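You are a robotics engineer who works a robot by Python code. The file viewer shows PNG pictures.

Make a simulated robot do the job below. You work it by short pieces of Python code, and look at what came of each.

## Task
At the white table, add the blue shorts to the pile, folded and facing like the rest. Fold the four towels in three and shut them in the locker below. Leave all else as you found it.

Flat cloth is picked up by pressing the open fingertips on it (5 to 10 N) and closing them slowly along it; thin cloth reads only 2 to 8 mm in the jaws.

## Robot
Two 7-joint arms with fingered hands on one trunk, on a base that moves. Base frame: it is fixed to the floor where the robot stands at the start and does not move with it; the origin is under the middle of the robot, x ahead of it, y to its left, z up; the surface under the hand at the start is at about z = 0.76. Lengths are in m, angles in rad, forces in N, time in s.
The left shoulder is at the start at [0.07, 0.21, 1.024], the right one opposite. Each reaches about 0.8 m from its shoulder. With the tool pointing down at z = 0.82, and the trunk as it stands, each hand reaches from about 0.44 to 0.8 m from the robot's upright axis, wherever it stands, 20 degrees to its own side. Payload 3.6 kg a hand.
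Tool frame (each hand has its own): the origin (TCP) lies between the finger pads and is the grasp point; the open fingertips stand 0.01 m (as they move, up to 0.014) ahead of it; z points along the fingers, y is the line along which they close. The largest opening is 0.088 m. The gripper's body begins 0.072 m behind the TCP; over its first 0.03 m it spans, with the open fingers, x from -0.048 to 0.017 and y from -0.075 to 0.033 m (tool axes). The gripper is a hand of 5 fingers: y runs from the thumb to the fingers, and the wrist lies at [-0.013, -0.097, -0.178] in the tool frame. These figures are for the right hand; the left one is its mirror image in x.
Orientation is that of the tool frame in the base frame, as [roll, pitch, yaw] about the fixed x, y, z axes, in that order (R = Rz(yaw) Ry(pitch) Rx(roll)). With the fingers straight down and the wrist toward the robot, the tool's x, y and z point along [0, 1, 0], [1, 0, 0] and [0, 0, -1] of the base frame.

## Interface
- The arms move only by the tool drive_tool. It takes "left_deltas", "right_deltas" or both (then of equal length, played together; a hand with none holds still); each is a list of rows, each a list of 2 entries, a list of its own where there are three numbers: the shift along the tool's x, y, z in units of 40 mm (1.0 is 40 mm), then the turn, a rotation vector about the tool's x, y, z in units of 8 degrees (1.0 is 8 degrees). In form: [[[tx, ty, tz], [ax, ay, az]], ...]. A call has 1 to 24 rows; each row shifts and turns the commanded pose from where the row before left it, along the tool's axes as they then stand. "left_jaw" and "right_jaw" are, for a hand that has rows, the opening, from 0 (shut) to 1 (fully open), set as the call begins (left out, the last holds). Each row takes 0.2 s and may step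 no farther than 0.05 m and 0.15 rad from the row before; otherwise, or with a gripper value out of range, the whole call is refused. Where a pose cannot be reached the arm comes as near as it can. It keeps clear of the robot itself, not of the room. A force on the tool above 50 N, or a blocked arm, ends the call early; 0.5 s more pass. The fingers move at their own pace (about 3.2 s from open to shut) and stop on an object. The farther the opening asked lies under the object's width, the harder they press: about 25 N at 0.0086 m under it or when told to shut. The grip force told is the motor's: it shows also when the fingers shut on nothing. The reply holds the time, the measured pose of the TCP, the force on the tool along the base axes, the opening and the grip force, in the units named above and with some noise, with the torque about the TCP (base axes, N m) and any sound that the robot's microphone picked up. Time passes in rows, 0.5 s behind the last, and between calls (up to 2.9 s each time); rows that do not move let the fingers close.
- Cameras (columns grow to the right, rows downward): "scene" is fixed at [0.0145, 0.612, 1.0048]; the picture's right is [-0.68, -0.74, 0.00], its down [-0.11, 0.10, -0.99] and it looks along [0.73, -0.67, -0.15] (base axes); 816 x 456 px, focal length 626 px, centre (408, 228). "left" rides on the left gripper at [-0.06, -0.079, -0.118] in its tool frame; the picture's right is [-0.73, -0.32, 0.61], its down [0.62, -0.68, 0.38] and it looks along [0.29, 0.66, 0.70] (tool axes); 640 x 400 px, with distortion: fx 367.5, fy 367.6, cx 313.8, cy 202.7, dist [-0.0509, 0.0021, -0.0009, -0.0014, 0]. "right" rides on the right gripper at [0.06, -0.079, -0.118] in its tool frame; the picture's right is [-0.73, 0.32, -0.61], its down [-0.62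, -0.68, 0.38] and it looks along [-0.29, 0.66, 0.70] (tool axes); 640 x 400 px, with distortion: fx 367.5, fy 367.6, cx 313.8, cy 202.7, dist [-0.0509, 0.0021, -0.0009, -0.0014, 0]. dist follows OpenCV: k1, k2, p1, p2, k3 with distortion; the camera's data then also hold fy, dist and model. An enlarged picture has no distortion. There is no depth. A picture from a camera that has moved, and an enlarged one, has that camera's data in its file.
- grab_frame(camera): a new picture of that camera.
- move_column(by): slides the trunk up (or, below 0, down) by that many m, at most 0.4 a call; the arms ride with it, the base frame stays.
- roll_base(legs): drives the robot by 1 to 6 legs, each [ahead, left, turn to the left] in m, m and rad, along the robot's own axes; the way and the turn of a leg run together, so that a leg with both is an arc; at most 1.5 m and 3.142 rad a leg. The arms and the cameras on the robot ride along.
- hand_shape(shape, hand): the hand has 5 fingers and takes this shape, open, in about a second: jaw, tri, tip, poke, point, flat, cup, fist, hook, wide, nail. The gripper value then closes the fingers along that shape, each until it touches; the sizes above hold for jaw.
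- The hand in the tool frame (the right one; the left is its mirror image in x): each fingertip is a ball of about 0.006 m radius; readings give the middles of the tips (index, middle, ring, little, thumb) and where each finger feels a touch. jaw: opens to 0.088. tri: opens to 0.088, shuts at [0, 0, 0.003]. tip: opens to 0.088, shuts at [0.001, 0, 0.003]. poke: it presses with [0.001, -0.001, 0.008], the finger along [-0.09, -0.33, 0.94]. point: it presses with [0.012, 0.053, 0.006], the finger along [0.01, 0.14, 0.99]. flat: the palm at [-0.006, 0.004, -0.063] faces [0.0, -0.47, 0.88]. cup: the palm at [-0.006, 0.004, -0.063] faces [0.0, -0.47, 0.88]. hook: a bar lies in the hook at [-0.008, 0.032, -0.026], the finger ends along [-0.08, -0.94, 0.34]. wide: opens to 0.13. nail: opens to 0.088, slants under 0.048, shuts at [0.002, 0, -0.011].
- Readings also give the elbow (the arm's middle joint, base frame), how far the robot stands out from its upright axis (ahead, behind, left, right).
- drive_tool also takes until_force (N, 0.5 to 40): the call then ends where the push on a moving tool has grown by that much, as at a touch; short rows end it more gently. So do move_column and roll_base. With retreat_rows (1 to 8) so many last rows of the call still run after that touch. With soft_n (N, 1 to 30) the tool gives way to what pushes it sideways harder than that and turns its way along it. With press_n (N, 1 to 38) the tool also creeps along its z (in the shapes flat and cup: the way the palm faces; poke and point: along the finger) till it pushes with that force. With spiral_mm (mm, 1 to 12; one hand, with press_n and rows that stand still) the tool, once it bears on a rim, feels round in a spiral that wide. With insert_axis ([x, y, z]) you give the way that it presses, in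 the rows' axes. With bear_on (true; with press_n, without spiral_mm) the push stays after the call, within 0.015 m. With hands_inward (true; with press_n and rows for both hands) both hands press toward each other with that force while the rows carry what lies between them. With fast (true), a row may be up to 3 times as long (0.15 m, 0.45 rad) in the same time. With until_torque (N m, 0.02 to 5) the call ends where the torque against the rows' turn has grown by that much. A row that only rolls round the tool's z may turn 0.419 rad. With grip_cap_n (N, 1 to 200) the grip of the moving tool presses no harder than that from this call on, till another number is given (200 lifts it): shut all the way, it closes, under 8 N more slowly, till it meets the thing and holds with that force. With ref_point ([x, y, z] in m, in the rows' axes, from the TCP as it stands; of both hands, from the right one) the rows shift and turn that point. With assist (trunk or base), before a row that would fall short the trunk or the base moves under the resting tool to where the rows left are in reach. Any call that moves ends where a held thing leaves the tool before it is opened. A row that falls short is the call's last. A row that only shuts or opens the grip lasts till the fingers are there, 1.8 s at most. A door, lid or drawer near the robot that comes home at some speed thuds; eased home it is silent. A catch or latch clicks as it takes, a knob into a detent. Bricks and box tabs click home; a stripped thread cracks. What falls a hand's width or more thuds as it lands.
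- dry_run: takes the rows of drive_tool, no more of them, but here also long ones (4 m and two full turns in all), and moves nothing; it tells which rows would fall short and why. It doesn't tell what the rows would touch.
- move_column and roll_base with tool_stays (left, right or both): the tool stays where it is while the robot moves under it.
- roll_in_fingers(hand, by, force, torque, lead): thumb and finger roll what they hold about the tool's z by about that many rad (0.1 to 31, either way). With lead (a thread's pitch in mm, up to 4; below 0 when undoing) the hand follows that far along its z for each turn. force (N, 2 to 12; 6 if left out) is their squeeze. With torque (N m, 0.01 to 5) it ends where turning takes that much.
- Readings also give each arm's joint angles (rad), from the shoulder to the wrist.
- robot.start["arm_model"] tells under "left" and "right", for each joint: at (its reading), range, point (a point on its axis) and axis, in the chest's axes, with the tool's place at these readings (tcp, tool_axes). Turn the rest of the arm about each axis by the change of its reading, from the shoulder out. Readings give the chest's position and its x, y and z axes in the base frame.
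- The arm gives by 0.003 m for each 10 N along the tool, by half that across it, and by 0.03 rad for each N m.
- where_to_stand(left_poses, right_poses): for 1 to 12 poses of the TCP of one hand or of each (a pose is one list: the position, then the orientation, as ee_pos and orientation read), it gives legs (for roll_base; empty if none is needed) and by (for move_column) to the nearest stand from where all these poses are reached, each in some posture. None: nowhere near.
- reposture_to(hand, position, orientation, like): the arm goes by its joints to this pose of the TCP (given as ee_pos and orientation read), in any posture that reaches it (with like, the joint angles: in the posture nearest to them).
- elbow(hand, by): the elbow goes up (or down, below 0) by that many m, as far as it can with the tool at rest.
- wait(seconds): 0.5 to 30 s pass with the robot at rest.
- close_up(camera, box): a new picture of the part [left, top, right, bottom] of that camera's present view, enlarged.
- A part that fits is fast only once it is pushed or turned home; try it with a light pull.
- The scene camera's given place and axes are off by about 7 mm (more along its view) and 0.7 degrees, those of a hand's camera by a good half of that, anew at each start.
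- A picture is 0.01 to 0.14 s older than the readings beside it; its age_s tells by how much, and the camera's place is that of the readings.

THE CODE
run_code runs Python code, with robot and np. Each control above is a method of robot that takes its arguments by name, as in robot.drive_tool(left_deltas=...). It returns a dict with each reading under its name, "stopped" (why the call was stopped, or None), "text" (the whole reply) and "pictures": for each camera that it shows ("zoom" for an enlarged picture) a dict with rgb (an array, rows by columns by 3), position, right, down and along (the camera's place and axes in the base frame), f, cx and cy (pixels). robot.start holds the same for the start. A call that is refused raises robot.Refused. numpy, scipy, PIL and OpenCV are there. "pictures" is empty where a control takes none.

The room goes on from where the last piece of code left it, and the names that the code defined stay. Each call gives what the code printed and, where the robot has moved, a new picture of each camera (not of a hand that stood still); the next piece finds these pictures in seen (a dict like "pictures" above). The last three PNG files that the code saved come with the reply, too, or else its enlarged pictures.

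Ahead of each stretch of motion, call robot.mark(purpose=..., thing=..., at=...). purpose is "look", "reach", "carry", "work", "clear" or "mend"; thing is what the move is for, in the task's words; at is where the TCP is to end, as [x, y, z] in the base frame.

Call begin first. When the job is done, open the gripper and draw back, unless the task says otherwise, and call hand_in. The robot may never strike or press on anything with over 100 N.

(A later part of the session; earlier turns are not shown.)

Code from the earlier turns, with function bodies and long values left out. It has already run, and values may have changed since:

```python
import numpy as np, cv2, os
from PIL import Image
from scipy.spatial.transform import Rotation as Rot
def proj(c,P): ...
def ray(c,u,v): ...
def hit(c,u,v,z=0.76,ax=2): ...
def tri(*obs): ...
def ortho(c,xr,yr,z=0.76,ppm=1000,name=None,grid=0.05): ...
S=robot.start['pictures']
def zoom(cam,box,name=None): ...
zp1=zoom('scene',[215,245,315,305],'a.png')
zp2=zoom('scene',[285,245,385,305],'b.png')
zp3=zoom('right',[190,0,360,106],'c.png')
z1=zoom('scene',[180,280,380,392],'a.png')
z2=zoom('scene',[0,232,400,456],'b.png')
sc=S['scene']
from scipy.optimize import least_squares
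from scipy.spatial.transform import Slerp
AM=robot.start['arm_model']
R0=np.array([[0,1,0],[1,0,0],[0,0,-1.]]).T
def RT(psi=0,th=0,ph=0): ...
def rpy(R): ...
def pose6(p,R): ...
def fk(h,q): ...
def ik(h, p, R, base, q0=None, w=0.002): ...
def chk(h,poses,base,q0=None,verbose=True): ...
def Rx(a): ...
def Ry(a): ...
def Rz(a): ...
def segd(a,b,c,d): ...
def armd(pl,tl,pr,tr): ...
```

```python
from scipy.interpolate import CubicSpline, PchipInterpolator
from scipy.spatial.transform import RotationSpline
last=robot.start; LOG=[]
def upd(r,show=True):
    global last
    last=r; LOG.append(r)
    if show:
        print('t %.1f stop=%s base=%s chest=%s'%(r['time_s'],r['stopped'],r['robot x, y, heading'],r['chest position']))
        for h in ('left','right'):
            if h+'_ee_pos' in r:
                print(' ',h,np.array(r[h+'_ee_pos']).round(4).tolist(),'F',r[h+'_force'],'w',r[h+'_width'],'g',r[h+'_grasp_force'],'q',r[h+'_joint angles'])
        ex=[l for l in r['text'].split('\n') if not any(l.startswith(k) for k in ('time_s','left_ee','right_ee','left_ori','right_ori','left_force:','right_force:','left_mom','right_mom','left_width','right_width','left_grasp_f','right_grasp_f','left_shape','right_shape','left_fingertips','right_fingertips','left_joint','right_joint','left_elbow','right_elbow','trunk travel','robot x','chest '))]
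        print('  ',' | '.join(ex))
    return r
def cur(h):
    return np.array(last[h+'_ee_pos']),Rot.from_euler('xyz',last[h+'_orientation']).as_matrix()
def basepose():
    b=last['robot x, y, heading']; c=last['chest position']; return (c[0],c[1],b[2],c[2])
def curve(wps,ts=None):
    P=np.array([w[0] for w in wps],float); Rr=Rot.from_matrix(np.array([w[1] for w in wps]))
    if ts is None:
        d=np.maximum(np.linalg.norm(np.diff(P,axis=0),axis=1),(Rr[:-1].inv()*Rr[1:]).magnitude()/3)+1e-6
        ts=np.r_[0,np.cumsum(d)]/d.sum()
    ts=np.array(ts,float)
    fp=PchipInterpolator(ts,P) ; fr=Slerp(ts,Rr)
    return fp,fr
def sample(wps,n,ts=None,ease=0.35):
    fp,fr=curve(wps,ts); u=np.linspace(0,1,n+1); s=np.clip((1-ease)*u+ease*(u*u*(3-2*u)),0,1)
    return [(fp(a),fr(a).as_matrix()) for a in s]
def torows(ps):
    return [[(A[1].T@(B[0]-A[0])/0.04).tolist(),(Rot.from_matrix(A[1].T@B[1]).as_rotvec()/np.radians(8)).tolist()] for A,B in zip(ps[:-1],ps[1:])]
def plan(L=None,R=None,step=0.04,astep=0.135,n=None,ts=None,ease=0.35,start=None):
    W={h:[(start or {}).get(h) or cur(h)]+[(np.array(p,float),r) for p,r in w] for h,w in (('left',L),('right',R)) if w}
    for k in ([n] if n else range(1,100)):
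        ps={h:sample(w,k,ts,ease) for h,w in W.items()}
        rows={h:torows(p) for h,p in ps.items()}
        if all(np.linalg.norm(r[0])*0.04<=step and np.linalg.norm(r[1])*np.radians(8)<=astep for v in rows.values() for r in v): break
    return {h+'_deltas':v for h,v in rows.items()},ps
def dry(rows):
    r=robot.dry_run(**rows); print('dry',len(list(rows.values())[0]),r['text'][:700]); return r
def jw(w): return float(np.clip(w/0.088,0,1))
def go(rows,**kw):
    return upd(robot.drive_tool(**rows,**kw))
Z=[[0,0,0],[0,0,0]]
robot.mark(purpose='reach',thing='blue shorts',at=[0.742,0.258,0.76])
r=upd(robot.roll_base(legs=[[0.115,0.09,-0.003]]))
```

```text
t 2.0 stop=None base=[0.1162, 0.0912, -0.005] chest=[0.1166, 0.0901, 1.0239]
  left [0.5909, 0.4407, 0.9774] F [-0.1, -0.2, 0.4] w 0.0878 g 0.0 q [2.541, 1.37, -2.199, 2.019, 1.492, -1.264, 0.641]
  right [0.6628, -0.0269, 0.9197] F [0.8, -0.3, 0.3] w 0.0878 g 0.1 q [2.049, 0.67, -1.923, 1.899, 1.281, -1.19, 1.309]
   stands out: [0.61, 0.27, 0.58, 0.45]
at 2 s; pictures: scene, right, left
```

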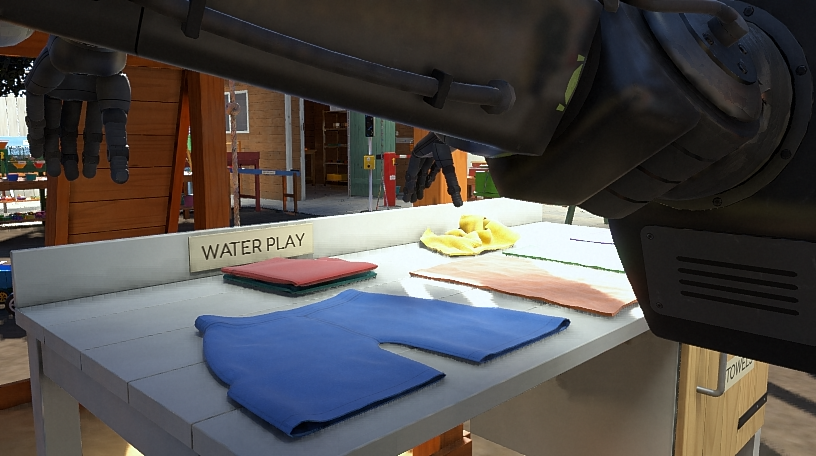

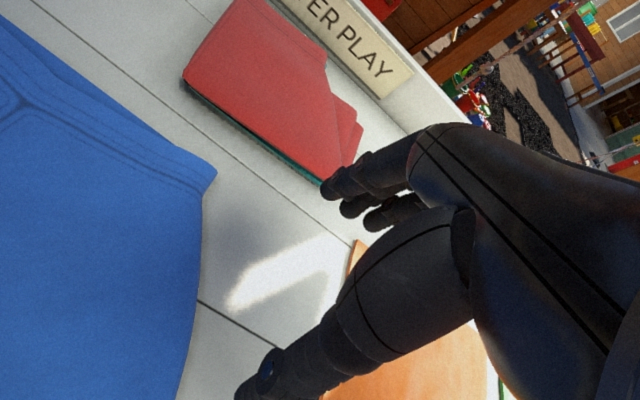

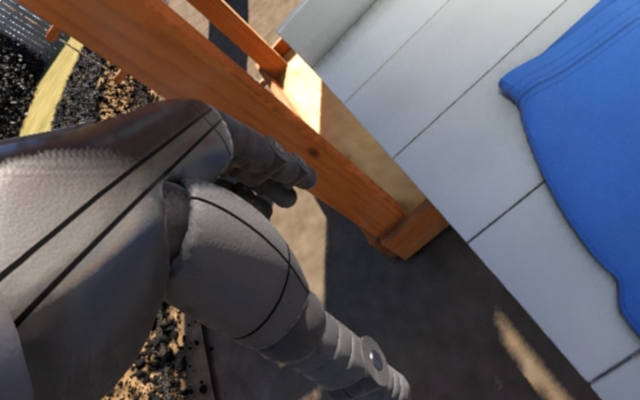

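```python
S1=dict(seen)
zp4=zoom('right',[150,0,450,188],'a.png')
ortho(S1['right'],(0.75,1.12),(-0.15,0.2),z=0.775,ppm=2000,name='b.png')
print('chest front',hit(sc,610,220,0.23,1),hit(sc,655,340,0.23,1))
# table height from plank-line / edge crossings seen twice by the left camera
print(tri((S['left'],348,211),(S1['left'],469,242)))
print(tri((S['left'],408,309),(S1['left'],591,382)))
print(tri((S['left'],307,150),(S1['left'],394,158)))
print('waist L',tri((S['left'],380,87),(S1['left'],498,82)))
print('waist R',tri((S['right'],204,48),(S1['right'],217,172)))
print('orange',tri((S['right'],331,130),(S1['right'],356,240)))
```

```text
chest front [0.23  0.23  0.948] [0.194 0.23  0.873]
(array([0.66 , 0.395, 0.768]), [np.float64(0.001515842490341098), np.float64(0.0015158424903410884)])
(array([0.525, 0.388, 0.767]), [np.float64(0.0002183644063722076), np.float64(0.000218364406372227)])
(array([0.792, 0.403, 0.769]), [np.float64(0.00016283500709409079), np.float64(0.00016283500709401627)])
waist L (array([0.773, 0.275, 0.778]), [np.float64(0.0011371392144271877), np.float64(0.0011371392144271823)])
waist R (array([0.79 , 0.018, 0.769]), [np.float64(0.00013919409937708567), np.float64(0.00013919409937706128)])
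orange (array([ 0.841, -0.146,  0.766]), [np.float64(0.0006793398614013421), np.float64(0.0006793398614012264)])
at 2 s; pictures: a.png, b.png
```

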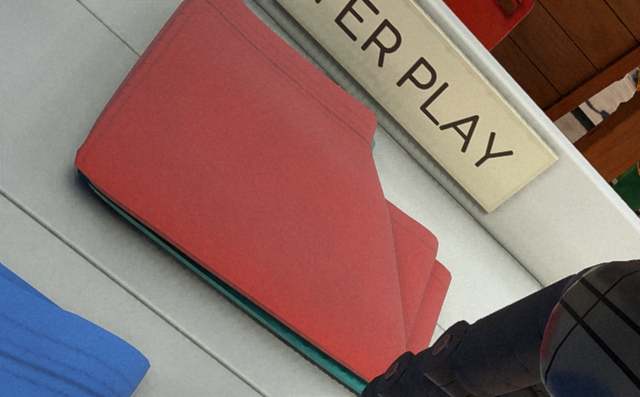

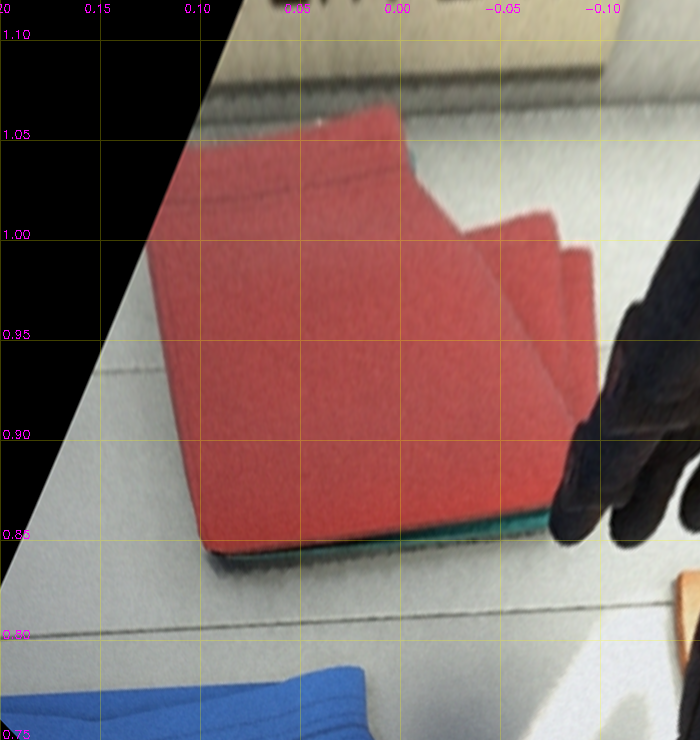

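```python
RL=RT(-65); RR=RT(88)
rows,ps=plan(L=[([0.70,0.30,0.88],RT(-45)),([0.738,0.258,0.80],RL)],R=[([0.53,0.22,0.89],RT(60)),([0.48,0.312,0.80],RR)],step=0.045)
r=dry(rows)
rows2,_=plan(L=[([0.75,0.15,0.86],Rx(8)@RL),([0.75,0.06,0.79],Rx(22)@RL)],R=[([0.49,0.14,0.92],Rx(15)@RR),([0.49,-0.02,0.79],Rx(35)@RR)],start={'left':(np.array([0.738,0.258,0.80]),RL),'right':(np.array([0.48,0.312,0.80]),RR)})
print(len(rows2['left_deltas']))
print(r.keys())
```

```text
dry 14 every row is in reach
left fingertips at the last pose, as now bent (base frame): [[0.754, 0.211, 0.798], [0.767, 0.216, 0.797], [0.78, 0.222, 0.8], [0.791, 0.229, 0.816], [0.717, 0.303, 0.799]]
right fingertips at the last pose, as now bent (base frame): [[0.476, 0.361, 0.799], [0.49, 0.361, 0.798], [0.504, 0.361, 0.801], [0.517, 0.358, 0.817], [0.477, 0.261, 0.8]]
12
dict_keys(['stopped', 'text', 'every row is in reach', 'left fingertips at the last pose, as now bent (base frame)', 'right fingertips at the last pose, as now bent (base frame)', 'pictures'])
at 2 s; pictures: scene
```

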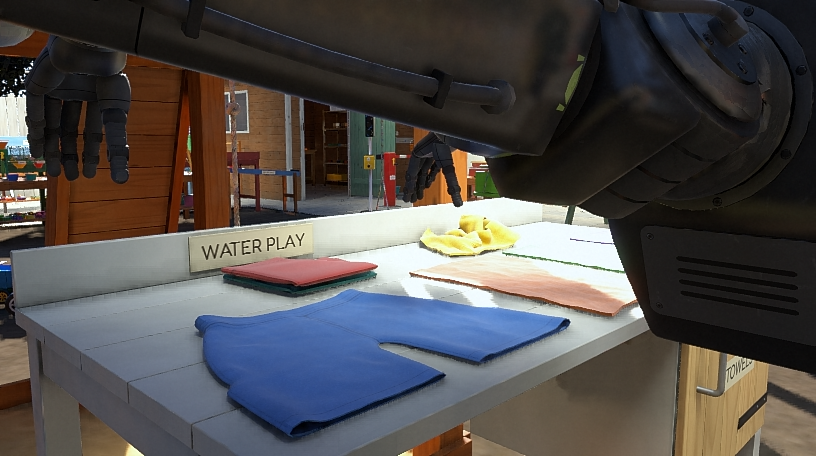

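```python
robot.mark(purpose='reach',thing='blue shorts',at=[0.738,0.258,0.80])
r=go(rows,left_jaw=jw(0.045),right_jaw=jw(0.045))
print(r['left_fingertips'],r['right_fingertips'],r['left_elbow'],r['right_elbow'])
```

```text
t 6.1 stop=None base=[0.1162, 0.0912, -0.005] chest=[0.1179, 0.0908, 1.0228]
  left [0.7382, 0.2579, 0.8001] F [-0.2, -0.2, 0.4] w 0.0443 g 0.2 q [1.646, 0.668, -1.854, 1.211, 2.176, -0.873, -0.82]
  right [0.4791, 0.3115, 0.8005] F [0.0, -0.2, 0.2] w 0.0447 g 0.1 q [1.623, -0.058, -1.756, 1.641, 1.468, -0.742, 0.227]
   left joints allow a turn about the tool's z of: [0.524, -0.524] | right joints allow a turn about the tool's z of: [1.396, -1.222] | stands out: [0.68, 0.27, 0.45, 0.27]
[[-0.0046, 0.0286, 0.0028], [0.0091, 0.0278, 0.003], [0.0232, 0.0293, -0.0001], [0.0356, 0.0308, -0.01], [0.0007, -0.0294, 0.0021]] [[0.005, 0.0284, 0.0044], [-0.0086, 0.028, 0.0031], [-0.0226, 0.0289, 0.0], [-0.0367, 0.0304, -0.0093], [-0.0001, -0.0289, 0.0032]] [0.443, 0.468, 1.034] [0.489, -0.075, 1.034]
at 6 s; pictures: scene, right, left
```

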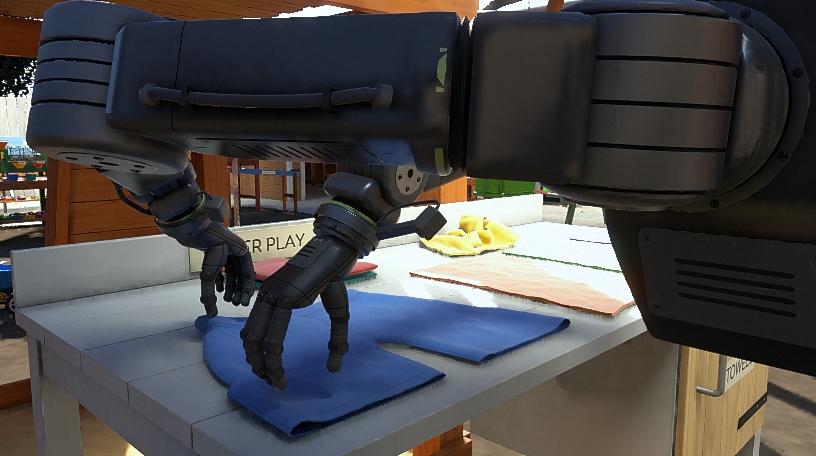

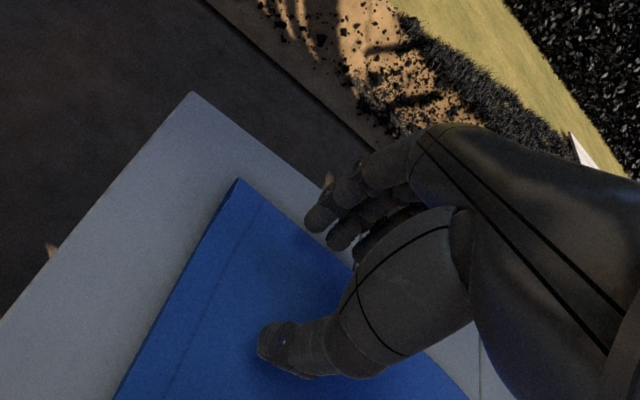

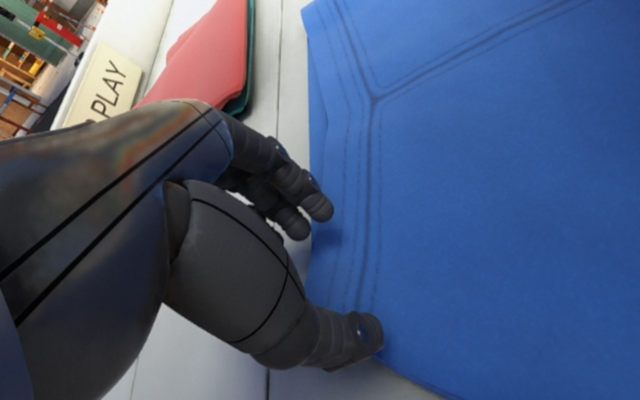

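```python
S2=dict(seen)
def tips(h):
    p,R=cur(h); return p+np.array(last[h+'_fingertips'])@R.T
def mark_ortho(im,pts,xr,yr,ppm,col=(255,0,0),rad=0.006):
    for p in pts: cv2.circle(im,(int((yr[1]-p[1])*ppm),int((xr[1]-p[0])*ppm)),max(2,int(rad*ppm)),col,1)
    return im
def view(c,xr,yr,z,name,ppm=2000,pts=None,gain=1.0,grid=0.05):
    c=dict(c)
    if gain!=1: c['rgb']=(255*(c['rgb']/255.)**(1/gain)).astype('u1')
    im=ortho(c,xr,yr,z,ppm,grid=grid)
    if pts is not None: mark_ortho(im,pts,xr,yr,ppm)
    Image.fromarray(im).save(name); return im
view(seen['right'],(0.36,0.62),(0.18,0.42),0.765,'a.png',3000,tips('right'),1.5)
view(seen['left'],(0.55,0.9),(-0.05,0.35),0.768,'b.png',2200,tips('left'))
print(tri((seen['right'],238,177),(S['left'],504,379)))
print(tri((seen['left'],375,100),(S['left'],496,28),(S1['right'],27,106)))
```

```text
(array([0.438, 0.347, 0.778]), [np.float64(0.0006870311470507978), np.float64(0.0006870311470507563)])
(array([0.725, 0.145, 0.771]), [np.float64(0.004127399561970141), np.float64(0.004471014142247398), np.float64(0.0038401331894871446)])
at 6 s; pictures: a.png, b.png
```

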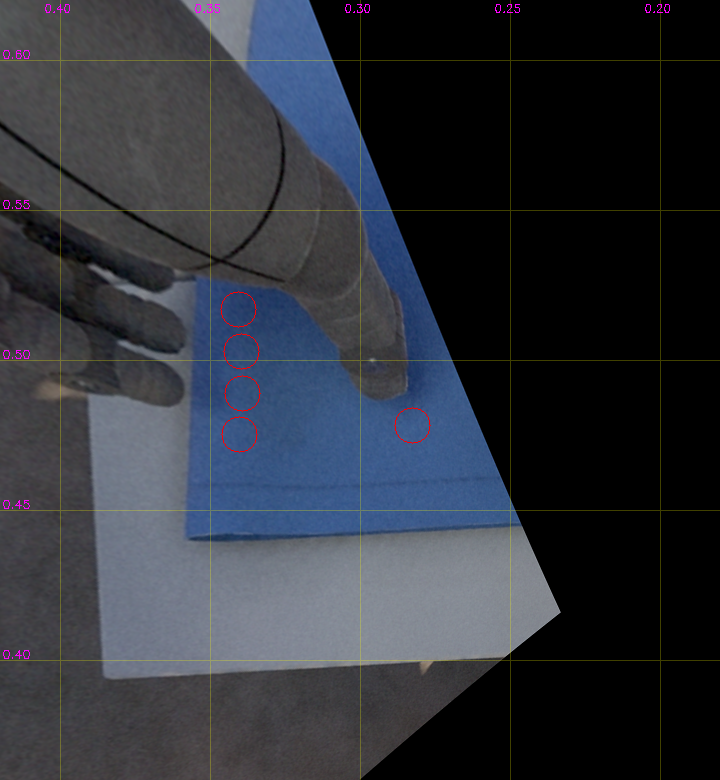

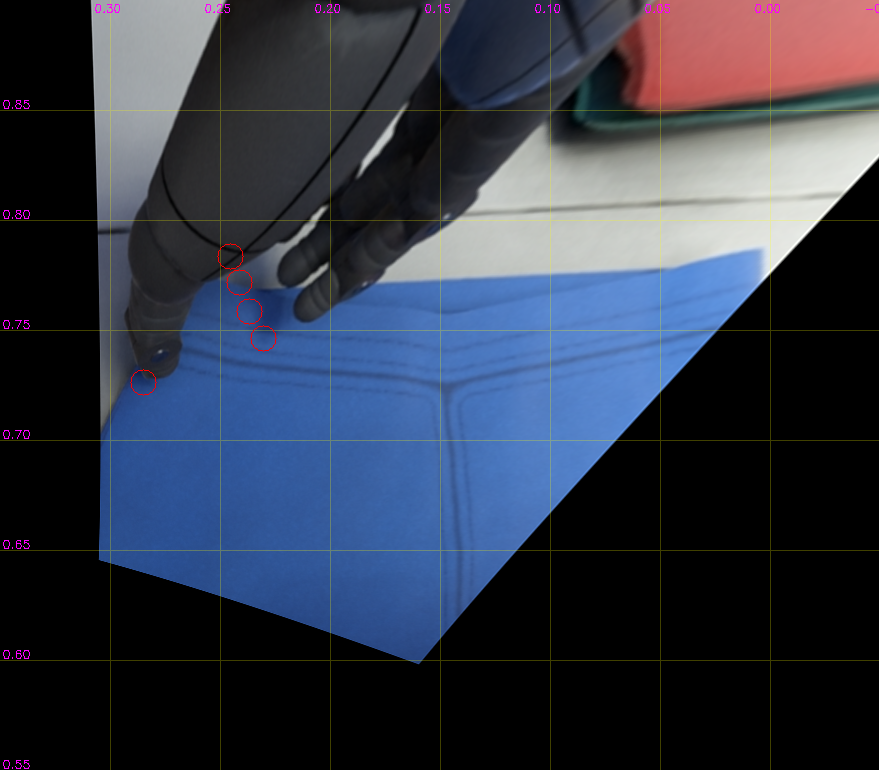

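```python
robot.mark(purpose='reach',thing='blue shorts',at=[0.728,0.262,0.772])
rows,ps=plan(L=[([0.728,0.262,0.786],RL)],R=[([0.476,0.312,0.786],RR)],n=2,ease=0)
rows={k:v+[Z]*6 for k,v in rows.items()}
r=go(rows,press_n=7)
print(r['left_fingertips'],r['right_fingertips'])
```

```text
t 8.1 stop=None base=[0.1163, 0.0912, -0.005] chest=[0.1173, 0.0906, 1.023]
  left [0.7277, 0.2618, 0.7729] F [0.3, 0.2, 1.8] w 0.0443 g 0.0 q [1.592, 0.696, -1.85, 1.25, 2.154, -0.827, -0.84]
  right [0.4761, 0.3121, 0.7713] F [0.7, -0.1, 8.3] w 0.0449 g 0.1 q [1.567, -0.07, -1.796, 1.618, 1.421, -0.71, 0.22]
   left_mean force: [0.07, -0.04, 1.0] | right_mean force: [0.33, -0.17, 2.22] | left joints allow a turn about the tool's z of: [0.698, -0.349] | right joints allow a turn about the tool's z of: [1.396, -1.222] | stands out: [0.67, 0.27, 0.46, 0.27]
[[-0.0046, 0.0286, 0.0028], [0.0091, 0.0278, 0.003], [0.0232, 0.0293, -0.0001], [0.0356, 0.0308, -0.01], [0.0007, -0.0294, 0.0021]] [[0.005, 0.0284, 0.0044], [-0.0086, 0.028, 0.0031], [-0.0226, 0.0289, 0.0], [-0.0367, 0.0304, -0.0093], [-0.0001, -0.0289, 0.0032]]
at 8 s; pictures: scene, right, left
```

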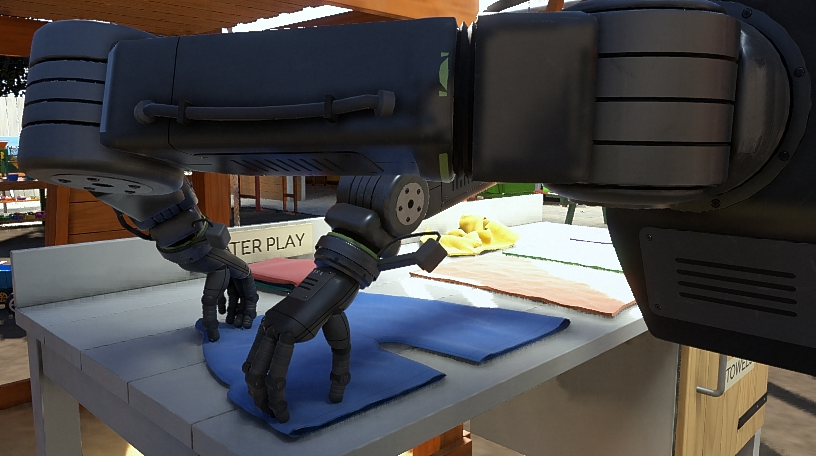

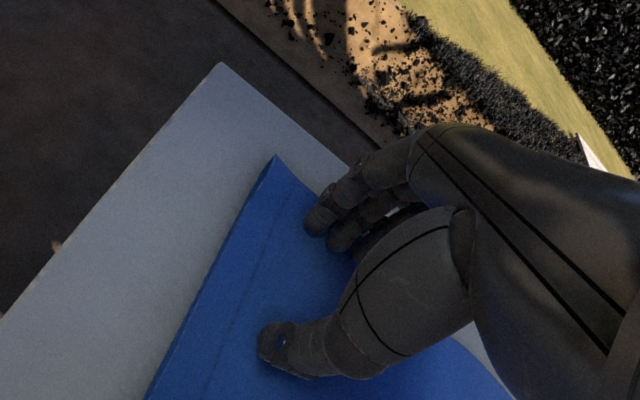

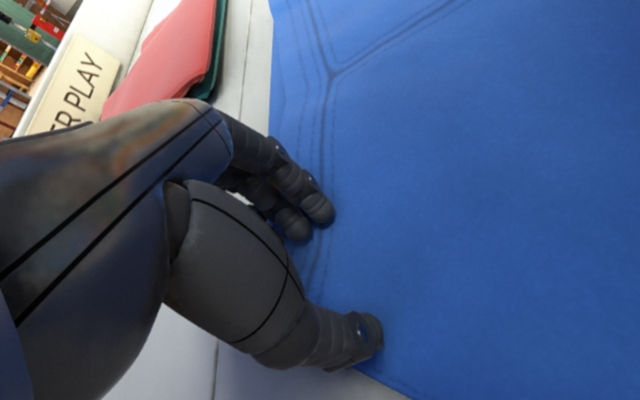

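```python
robot.mark(purpose='reach',thing='blue shorts',at=[0.728,0.262,0.771])
r=go(dict(left_deltas=[Z]*4,right_deltas=[Z]*4),press_n=7)
if r['left_force'][2]>4 and r['right_force'][2]>4:
    r=go(dict(left_deltas=[Z]*10,right_deltas=[Z]*10),press_n=7,left_jaw=0,right_jaw=0)
    print(r['left_fingertips'],r['right_fingertips'])
    zoom('scene',[170,270,400,440],'a.png')
```

```text
t 9.6 stop=None base=[0.1162, 0.0912, -0.005] chest=[0.1164, 0.0905, 1.0229]
  left [0.7279, 0.2616, 0.7719] F [-1.2, 0.8, 6.3] w 0.0445 g 0.0 q [1.587, 0.696, -1.845, 1.244, 2.155, -0.826, -0.846]
  right [0.476, 0.3117, 0.7714] F [0.5, 0.1, 7.4] w 0.0451 g 0.0 q [1.566, -0.068, -1.794, 1.618, 1.419, -0.709, 0.22]
   left_mean force: [-0.38, 0.71, 4.77] | right_mean force: [0.44, -0.02, 7.08] | left joints allow a turn about the tool's z of: [0.698, -0.349] | right joints allow a turn about the tool's z of: [1.396, -1.222] | stands out: [0.67, 0.27, 0.46, 0.27]
t 14.3 stop=None base=[0.1162, 0.0912, -0.005] chest=[0.1169, 0.0905, 1.0229]
  left [0.7282, 0.2621, 0.7724] F [-0.3, 0.8, 6.9] w 0.0 g 24.9 q [1.588, 0.696, -1.847, 1.244, 2.152, -0.827, -0.843]
  right [0.4768, 0.3119, 0.7713] F [3.2, -0.8, 6.7] w 0.0 g 25.1 q [1.566, -0.07, -1.794, 1.616, 1.417, -0.71, 0.22]
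   left_mean force: [-0.87, 0.87, 6.88] | right_mean force: [3.06, -0.77, 6.82] | left joints allow a turn about the tool's z of: [0.698, -0.349] | right joints allow a turn about the tool's z of: [1.396, -1.222] | stands out: [0.67, 0.27, 0.46, 0.27]
[[-0.0057, 0.0025, 0.0044], [0.0063, 0.0021, 0.0026], [0.0231, -0.0015, 0.0001], [0.0368, -0.0001, -0.0109], [-0.0021, -0.01, 0.0028]] [[0.0051, 0.0, 0.0027], [-0.0065, 0.003, 0.0029], [-0.0228, -0.0008, 0.0007], [-0.0347, 0.0009, -0.0101], [-0.0028, -0.0107, 0.0025]]
at 14 s; pictures: scene, right, left, a.png
```

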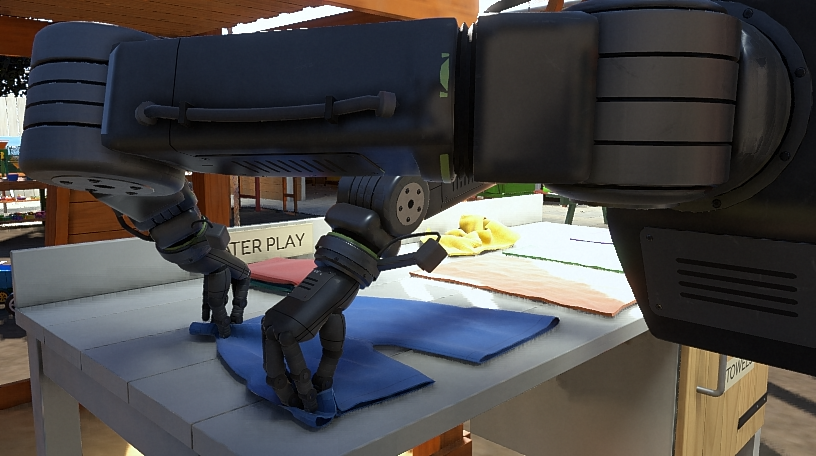

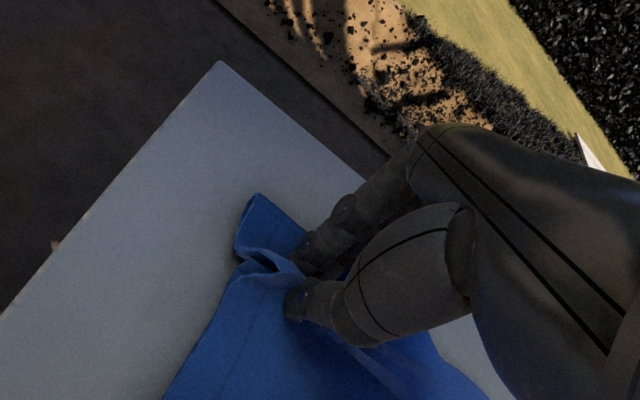

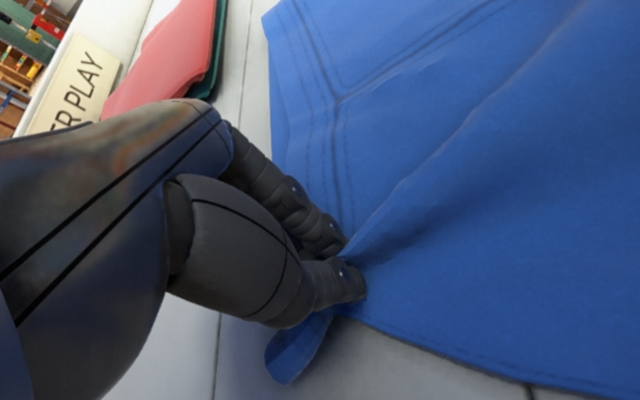

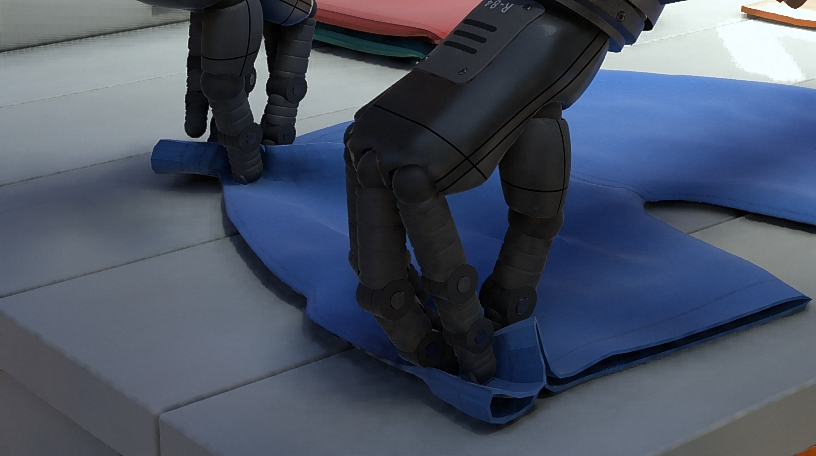

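```python
S3=dict(seen)
print('junction',hit(S2['left'],375,100,0.771),hit(seen['left'],336,103,0.771))
print('waistR',hit(S2['left'],301,11,0.776),hit(seen['left'],261,18,0.776))
print('crotch',hit(sc,379,345,0.768),hit(sc,374,348,0.768))
print('hemR',hit(sc,569,321,0.772),hit(sc,559,319,0.772))
print('hemRin',hit(sc,481,362,0.766),hit(sc,474,363,0.766))
print('hemLin',hit(sc,444,374,0.768),hit(sc,434,381,0.768))
a=ortho(S['scene'],(0.38,0.85),(-0.15,0.42),0.768,1200); b=ortho(seen['scene'],(0.38,0.85),(-0.15,0.42),0.768,1200)
Image.fromarray(np.hstack([a,b])).save('a.png')
```

```text
junction [0.722 0.151 0.771] [0.72  0.174 0.771]
waistR [0.779 0.023 0.776] [0.782 0.054 0.776]
crotch [0.541 0.174 0.768] [0.537 0.185 0.768]
hemR [ 0.44  -0.053  0.772] [ 0.453 -0.051  0.772]
hemRin [0.431 0.126 0.766] [0.434 0.134 0.766]
hemLin [0.43  0.182 0.768] [0.424 0.202 0.768]
at 14 s; pictures: a.png
```

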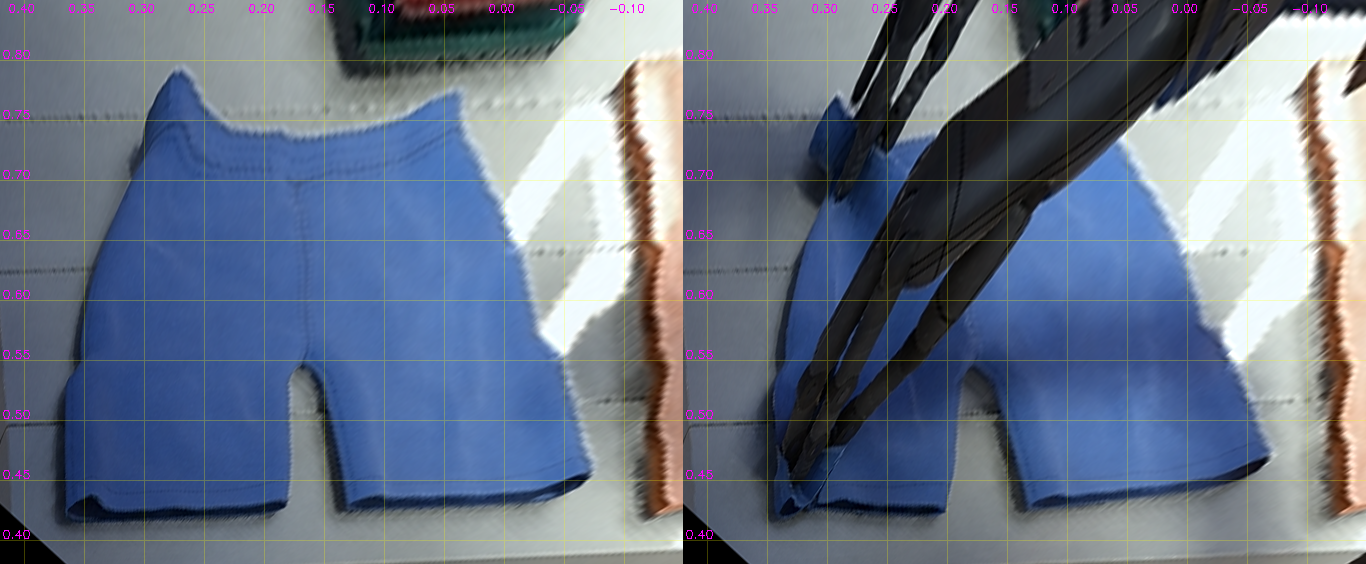

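```python
def refine(c,u,v,w=4):
    g=cv2.cvtColor(np.ascontiguousarray(c['rgb']),cv2.COLOR_RGB2GRAY)
    p=cv2.cornerSubPix(g,np.array([[[u,v]]],'f4'),(w,w),(-1,-1),(3,30,0.01))[0,0]
    return (float(p[0]),float(p[1])) if np.hypot(p[0]-u,p[1]-v)<3 else (u,v)
TZ=0.761
def adj(c,v):
    c=dict(c); A=np.array([c['right'],c['down'],c['along']]).T
    c['position']=c['position']+A@v[:3]; B=A@Rot.from_rotvec(v[3:]).as_matrix()
    c['right'],c['down'],c['along']=B.T; return c
OBS=[ # (z or None, [(camname,cam,u,v)...])
 (TZ,[('left',S['left'],408,309),('left',S1['left'],591,382),('scene',z2,392,391)]),
 (TZ,[('left',S['left'],348,211),('left',S1['left'],469,242),('scene',z2,261,305)]),
 (TZ,[('left',S['left'],307,150),('left',S1['left'],394,158),('scene',z2,165,241)]),
 (TZ,[('left',S1['left'],345,103),('scene',z2,90,193)]),
 (None,[('right',S['right'],331,130),('right',S1['right'],356,240),('scene',sc,410,273)]),
 (None,[('left',S2['left'],375,100),('left',S['left'],496,28),('right',S1['right'],27,106),('scene',z1,514,147)]),
 (None,[('left',S['left'],613,94),('scene',sc,379,344)]),
 (None,[('right',zp4,77,165),('scene',zp1,655,300)]),
 (None,[('right',zp4,487,211),('scene',zp2,778*0+246,63)]),
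]
def ba(OBS):
    names=['scene','left','right']; sig={'scene':np.r_[.006,.006,.01,[.012]*3],'left':np.r_[[.004]*3,[.007]*3],'right':np.r_[[.004]*3,[.007]*3]}
    P0=np.array([tri(*[(c,u,v) for n,c,u,v in o])[0] for z,o in OBS])
    def f(x):
        V={n:x[6*i:6*i+6] for i,n in enumerate(names)}; P=x[18:].reshape(-1,3); res=[V[n]/sig[n] for n in names]
        for (z,o),p in zip(OBS,P):
            if z is not None: res.append([(p[2]-z)/0.001])
            for n,c,u,v in o:
                uv,_=proj(adj(c,V[n]),p); res.append((uv-[u,v])/c['f']/0.003)
        return np.concatenate(res)
    s=least_squares(f,np.r_[np.zeros(18),P0.ravel()],loss='soft_l1')
    return {n:s.x[6*i:6*i+6] for i,n in enumerate(names)},s.x[18:].reshape(-1,3),s.fun
CAL,P,res=ba(OBS); print(CAL); print(P); print(res.round(1))
def C(name,pics=None): return adj((pics or seen)[name],CAL[name])
a=ortho(C('scene',S),(0.35,1.1),(-1.0,0.45),0.765,900,'a.png',grid=0.1)
```

```text
{'scene': array([-0.   , -0.002,  0.015,  0.007, -0.001,  0.001]), 'left': array([-0.002,  0.001,  0.008, -0.006, -0.002, -0.001]), 'right': array([ 0.   ,  0.001,  0.001, -0.003, -0.   , -0.002])}
[[ 0.529  0.394  0.761]
 [ 0.664  0.402  0.761]
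 [ 0.798  0.411  0.761]
 [ 0.933  0.418  0.761]
 [ 0.841 -0.148  0.763]
 [ 0.729  0.148  0.765]
 [ 0.58   0.143  0.762]
 [ 0.836  0.092  0.782]
 [ 1.085 -0.104  0.774]]
[-0.  -0.4  1.5  0.5 -0.1  0.1 -0.6  0.3  1.9 -0.9 -0.3 -0.2  0.1  0.4  0.3 -0.4 -0.1 -0.3  0.   0.5 -0.  -0.3  0.1 -0.  -0.2 -0.  -0.   1.3 -0.1 -0.6  0.3
 -0.1  0.2  0.4 -0.2 -0.2  0.1 -0.1  0.2 -0.  -0.1  0.1  0.2 -0.1 -0.4  0.   0.4 -0.1  0.2  0.1 -0.  -0.2 -0.1  0.1  0.   0.1 -0.2  0.2  0.1 -0.  -0.2  0.
  0.  -0.   0.   0.  -0.   0.2 -0.3 -0.3]
at 14 s; pictures: a.png
```

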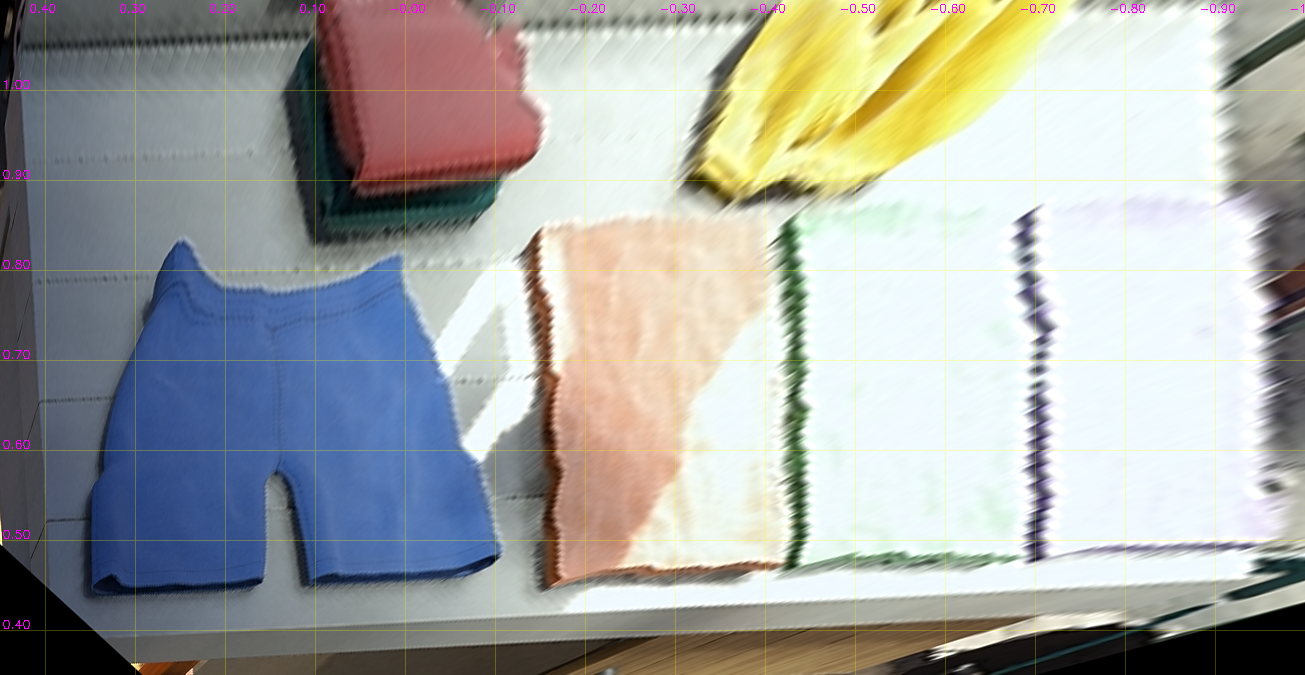

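```python
def arc(h,p1,R1,H,n=8,z_end=None):
    p0,Ra=cur(h); sl=Slerp([0,1],Rot.from_matrix([Ra,R1])); out=[]
    for k in range(1,n+1):
        a=np.pi*k/n; s=(1-np.cos(a))/2; s=0.7*s+0.3*k/n
        p=p0+(np.array(p1)-p0)*s; p[2]+=H*np.sin(a)
        out.append((p,sl(k/n).as_matrix()))
    return out
Lw=arc('left',[0.745,0.080,0.795],Rx(24)@Rz(6)@RL,0.062)
Rw=arc('right',[0.505,-0.012,0.797],Rz(6)@Rx(36)@RR,0.115)
rows,ps=plan(L=Lw,R=Rw,n=18,ts=np.linspace(0,1,9),ease=0.3)
r=dry(rows)
if 'every row is in reach' in r['text']:
    robot.mark(purpose='work',thing='blue shorts',at=[0.505,-0.012,0.797])
    r=go(rows)
    zoom('scene',[280,230,620,420],'a.png')
```

```text
dry 18 every row is in reach
left fingertips at the last pose, as now bent (base frame): [[0.742, 0.077, 0.785], [0.751, 0.082, 0.789], [0.764, 0.092, 0.797], [0.776, 0.093, 0.808], [0.738, 0.088, 0.791]]
right fingertips at the last pose, as now bent (base frame): [[0.498, -0.011, 0.791], [0.51, -0.007, 0.793], [0.526, -0.011, 0.792], [0.539, -0.015, 0.801], [0.507, -0.019, 0.785]]
t 18.5 stop=None base=[0.1162, 0.0912, -0.005] chest=[0.1175, 0.0883, 1.0239]
  left [0.7442, 0.0779, 0.7906] F [-3.8, -1.8, 1.1] w 0.0 g 25.4 q [1.751, 0.005, -2.098, 0.941, 1.883, -0.948, -0.209]
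  right [0.5037, -0.0138, 0.7934] F [2.2, 1.2, 0.0] w 0.0 g 25.0 q [0.836, 1.108, -1.154, 1.962, 2.47, -0.845, -1.445]
   left joints allow a turn about the tool's z of: [0.349, -1.396] | right joints allow a turn about the tool's z of: [0.698, -2.094] | stands out: [0.68, 0.27, 0.27, 0.55]
at 19 s; pictures: scene, right, left, a.png
```

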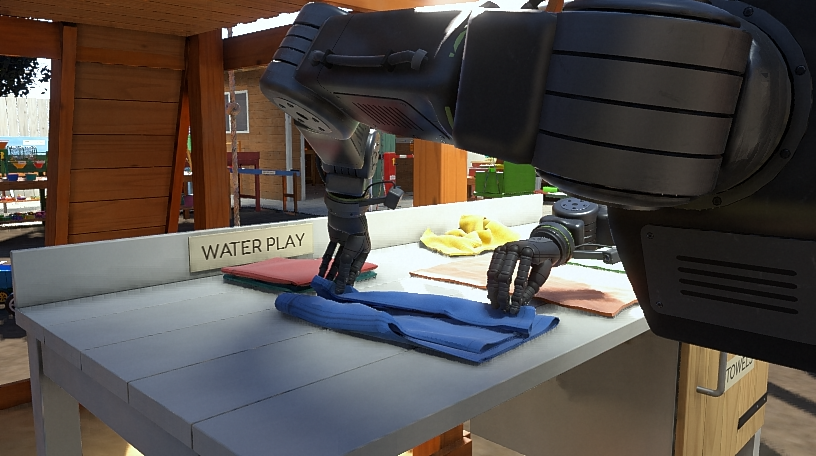

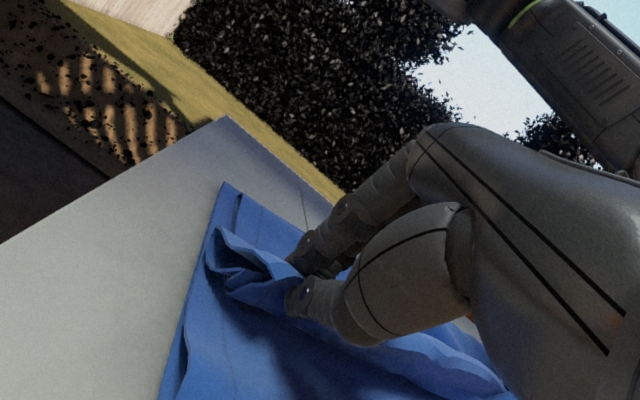

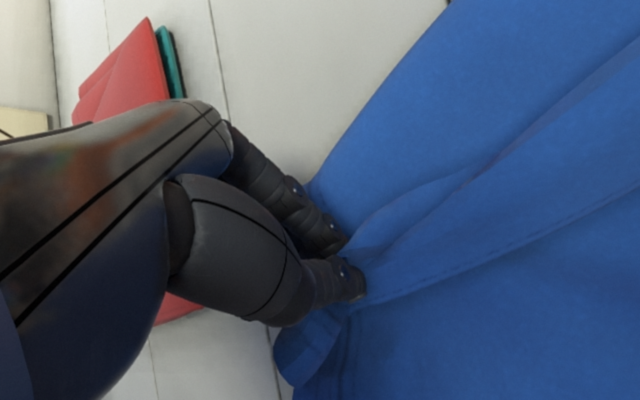

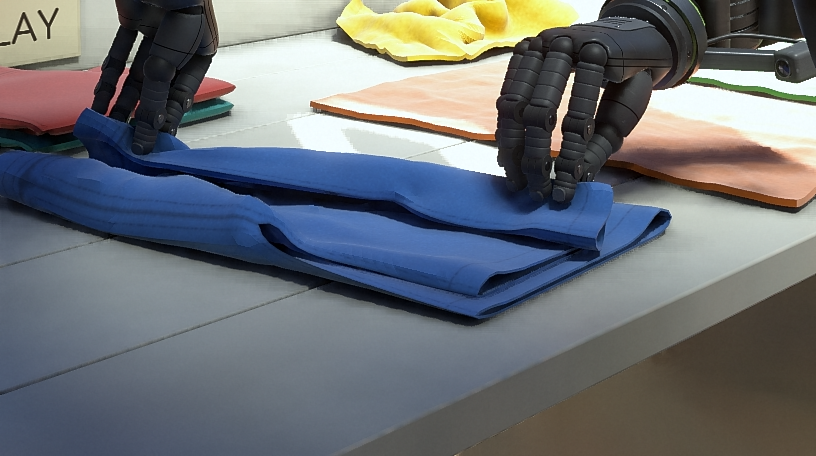

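```python
def seq(h,offs,Rs=None):
    p,R=cur(h); ps=[(p,R)]
    for i,o in enumerate(offs): ps.append((p+np.array(o,float),R if Rs is None else Rs[i]))
    return torows(ps)
def rel_offs(d,D,up,fin):
    d=np.array(d,float); o=[[0,0,0.001],[0,0,0.002],[0,0,0.004]]
    for k in range(1,8): o.append(d*D*k/7+[0,0,0.004+(up-0.004)*min(1,k/4)])
    e=np.array(o[-1])
    for k in range(1,4): o.append(e+np.array(fin)*k/3)
    return o
rows=dict(left_deltas=seq('left',rel_offs([0.08,-1,0],0.06,0.008,[-0.02,0,0.07])),right_deltas=seq('right',rel_offs([0.08,-1,0],0.075,0.010,[0,-0.02,0.08])))
r=dry(rows)
if 'every row is in reach' in r['text']:
    robot.mark(purpose='clear',thing='blue shorts',at=[0.51,-0.11,0.885])
    r=go(rows,left_jaw=jw(0.03),right_jaw=jw(0.03))
    zoom('scene',[280,230,620,420],'a.png')
```

```text
dry 13 every row is in reach
left fingertips at the last pose, as now bent (base frame): [[0.727, 0.017, 0.863], [0.736, 0.021, 0.865], [0.749, 0.032, 0.874], [0.761, 0.033, 0.886], [0.723, 0.028, 0.869]]
right fingertips at the last pose, as now bent (base frame): [[0.504, -0.106, 0.882], [0.516, -0.102, 0.882], [0.533, -0.104, 0.883], [0.544, -0.109, 0.892], [0.512, -0.113, 0.876]]
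t 23.1 stop=None base=[0.1162, 0.0912, -0.005] chest=[0.1175, 0.0878, 1.0242]
  left [0.7302, 0.0195, 0.8685] F [-0.2, -0.5, 0.0] w 0.0313 g 0.1 q [1.714, -0.098, -1.696, 0.812, 1.604, -1.255, -0.169]
  right [0.5092, -0.1066, 0.8835] F [-1.4, -1.3, -0.4] w 0.0315 g 0.1 q [0.946, 1.332, -1.025, 1.918, 2.667, -1.126, -1.417]
   left joints allow a turn about the tool's z of: [0.349, -1.222] | right joints allow a turn about the tool's z of: [1.047, -0.349] | stands out: [0.68, 0.27, 0.27, 0.57]
at 23 s; pictures: scene, right, left, a.png
```

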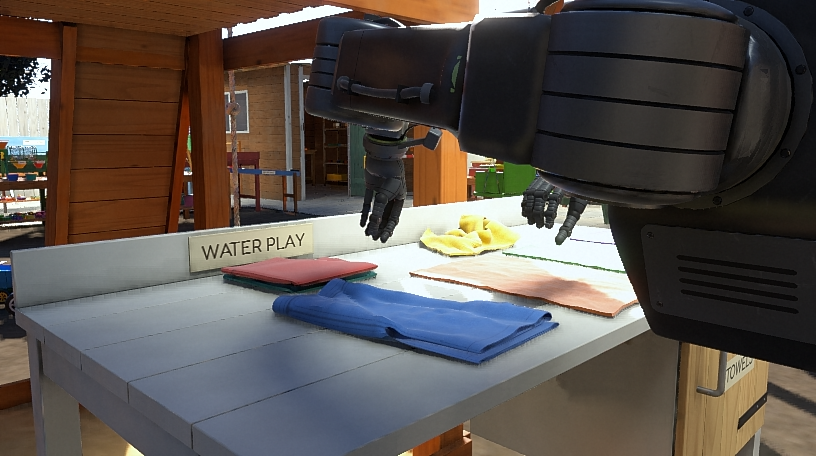

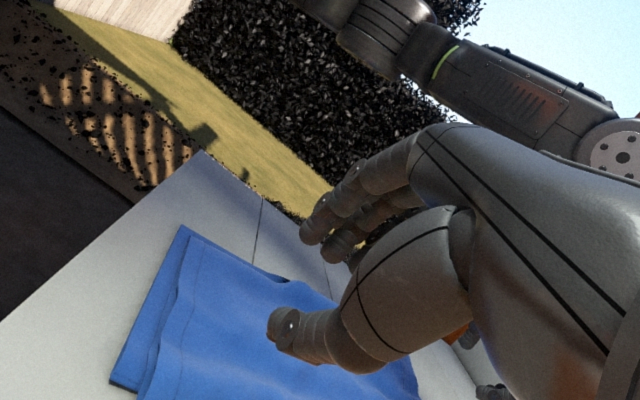

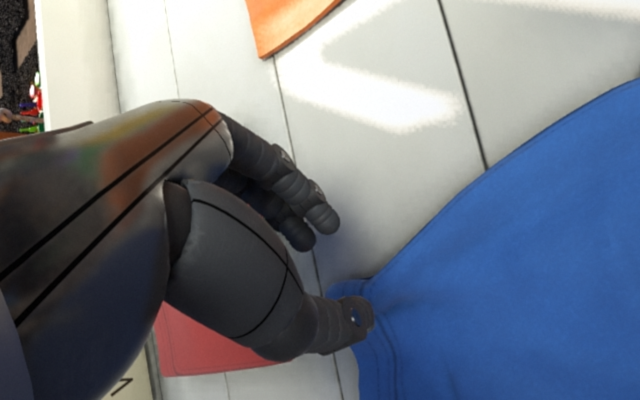

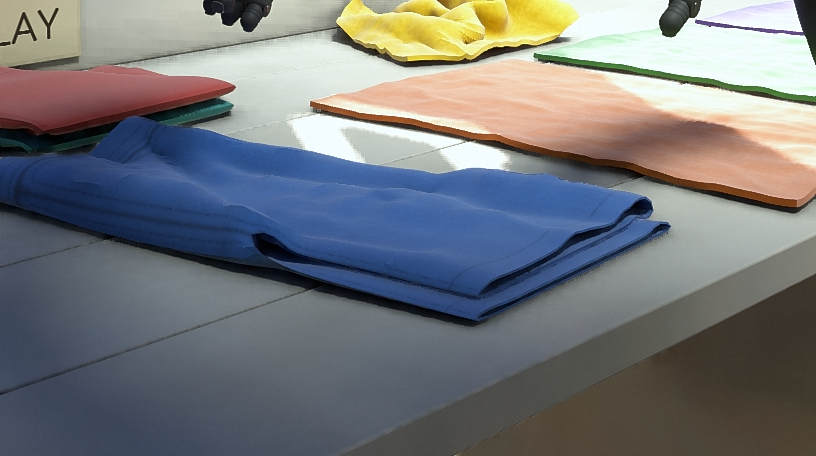

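```python
S4=dict(seen)
z2c=adj(z2,CAL['scene']); scc=C('scene',S)
for x in (1.0,1.02,1.04): print('leg',x,hit(z2c,85,400,x,0),hit(z2c,163,400,x,0),hit(z2c,66,400,x+0.05,0))
for x in (0.44,0.46,0.48): print('door',x,hit(scc,680,330,x,0),hit(scc,676,450,x,0),hit(scc,775,270,x+0.025,0),hit(scc,767,400,x+0.025,0))
a=ortho(C('scene'),(0.38,0.9),(-0.15,0.25),0.775,1400); b=ortho(C('left'),(0.38,0.9),(-0.15,0.25),0.775,1400); c=ortho(C('right'),(0.38,0.9),(-0.15,0.25),0.775,1400)
Image.fromarray(np.hstack([a,b,c])).save('a.png')
zp4c=adj(zp4,CAL['right'])
print('pile waist R',tri((zp4c,376,118),(adj(zp1,CAL['scene']),500,94)))
print('pile near L',tri((zp4c,77,165),(adj(zp1,CAL['scene']),655,300)))
print('pile near R',tri((adj(zp3,CAL['right']),477,313),(adj(zp2,CAL['scene']),738,161)))
print('pile waist L',hit(adj(zp1,CAL['scene']),77,190,0.783))
ortho(zp4c,(0.78,1.12),(-0.15,0.2),z=0.784,ppm=2000,name='b.png')
```

```text
leg 1.0 [1.    0.419 0.596] [1.   0.37 0.58] [1.05  0.421 0.579]
leg 1.02 [1.02  0.415 0.588] [1.02  0.365 0.571] [1.07  0.418 0.571]
leg 1.04 [1.04  0.411 0.579] [1.04  0.36  0.563] [1.09  0.414 0.563]
door 0.44 [ 0.44  -0.355  0.706] [ 0.44  -0.368  0.501] [ 0.465 -0.86   0.725] [ 0.465 -0.879  0.428]
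door 0.46 [ 0.46  -0.401  0.692] [ 0.46  -0.415  0.476] [ 0.485 -0.927  0.713] [ 0.485 -0.946  0.402]
door 0.48 [ 0.48  -0.447  0.677] [ 0.48  -0.462  0.452] [ 0.505 -0.993  0.7  ] [ 0.505 -1.014  0.376]
pile waist R (array([1.048, 0.001, 0.783]), [np.float64(0.000646872369571156), np.float64(0.0006468723695711879)])
pile near L (array([0.836, 0.092, 0.782]), [np.float64(3.249404447827993e-05), np.float64(3.2494044478035544e-05)])
pile near R (array([ 0.871, -0.099,  0.779]), [np.float64(6.759307054307162e-05), np.float64(6.759307054292738e-05)])
pile waist L [1.012 0.131 0.783]
at 23 s; pictures: a.png, b.png
```

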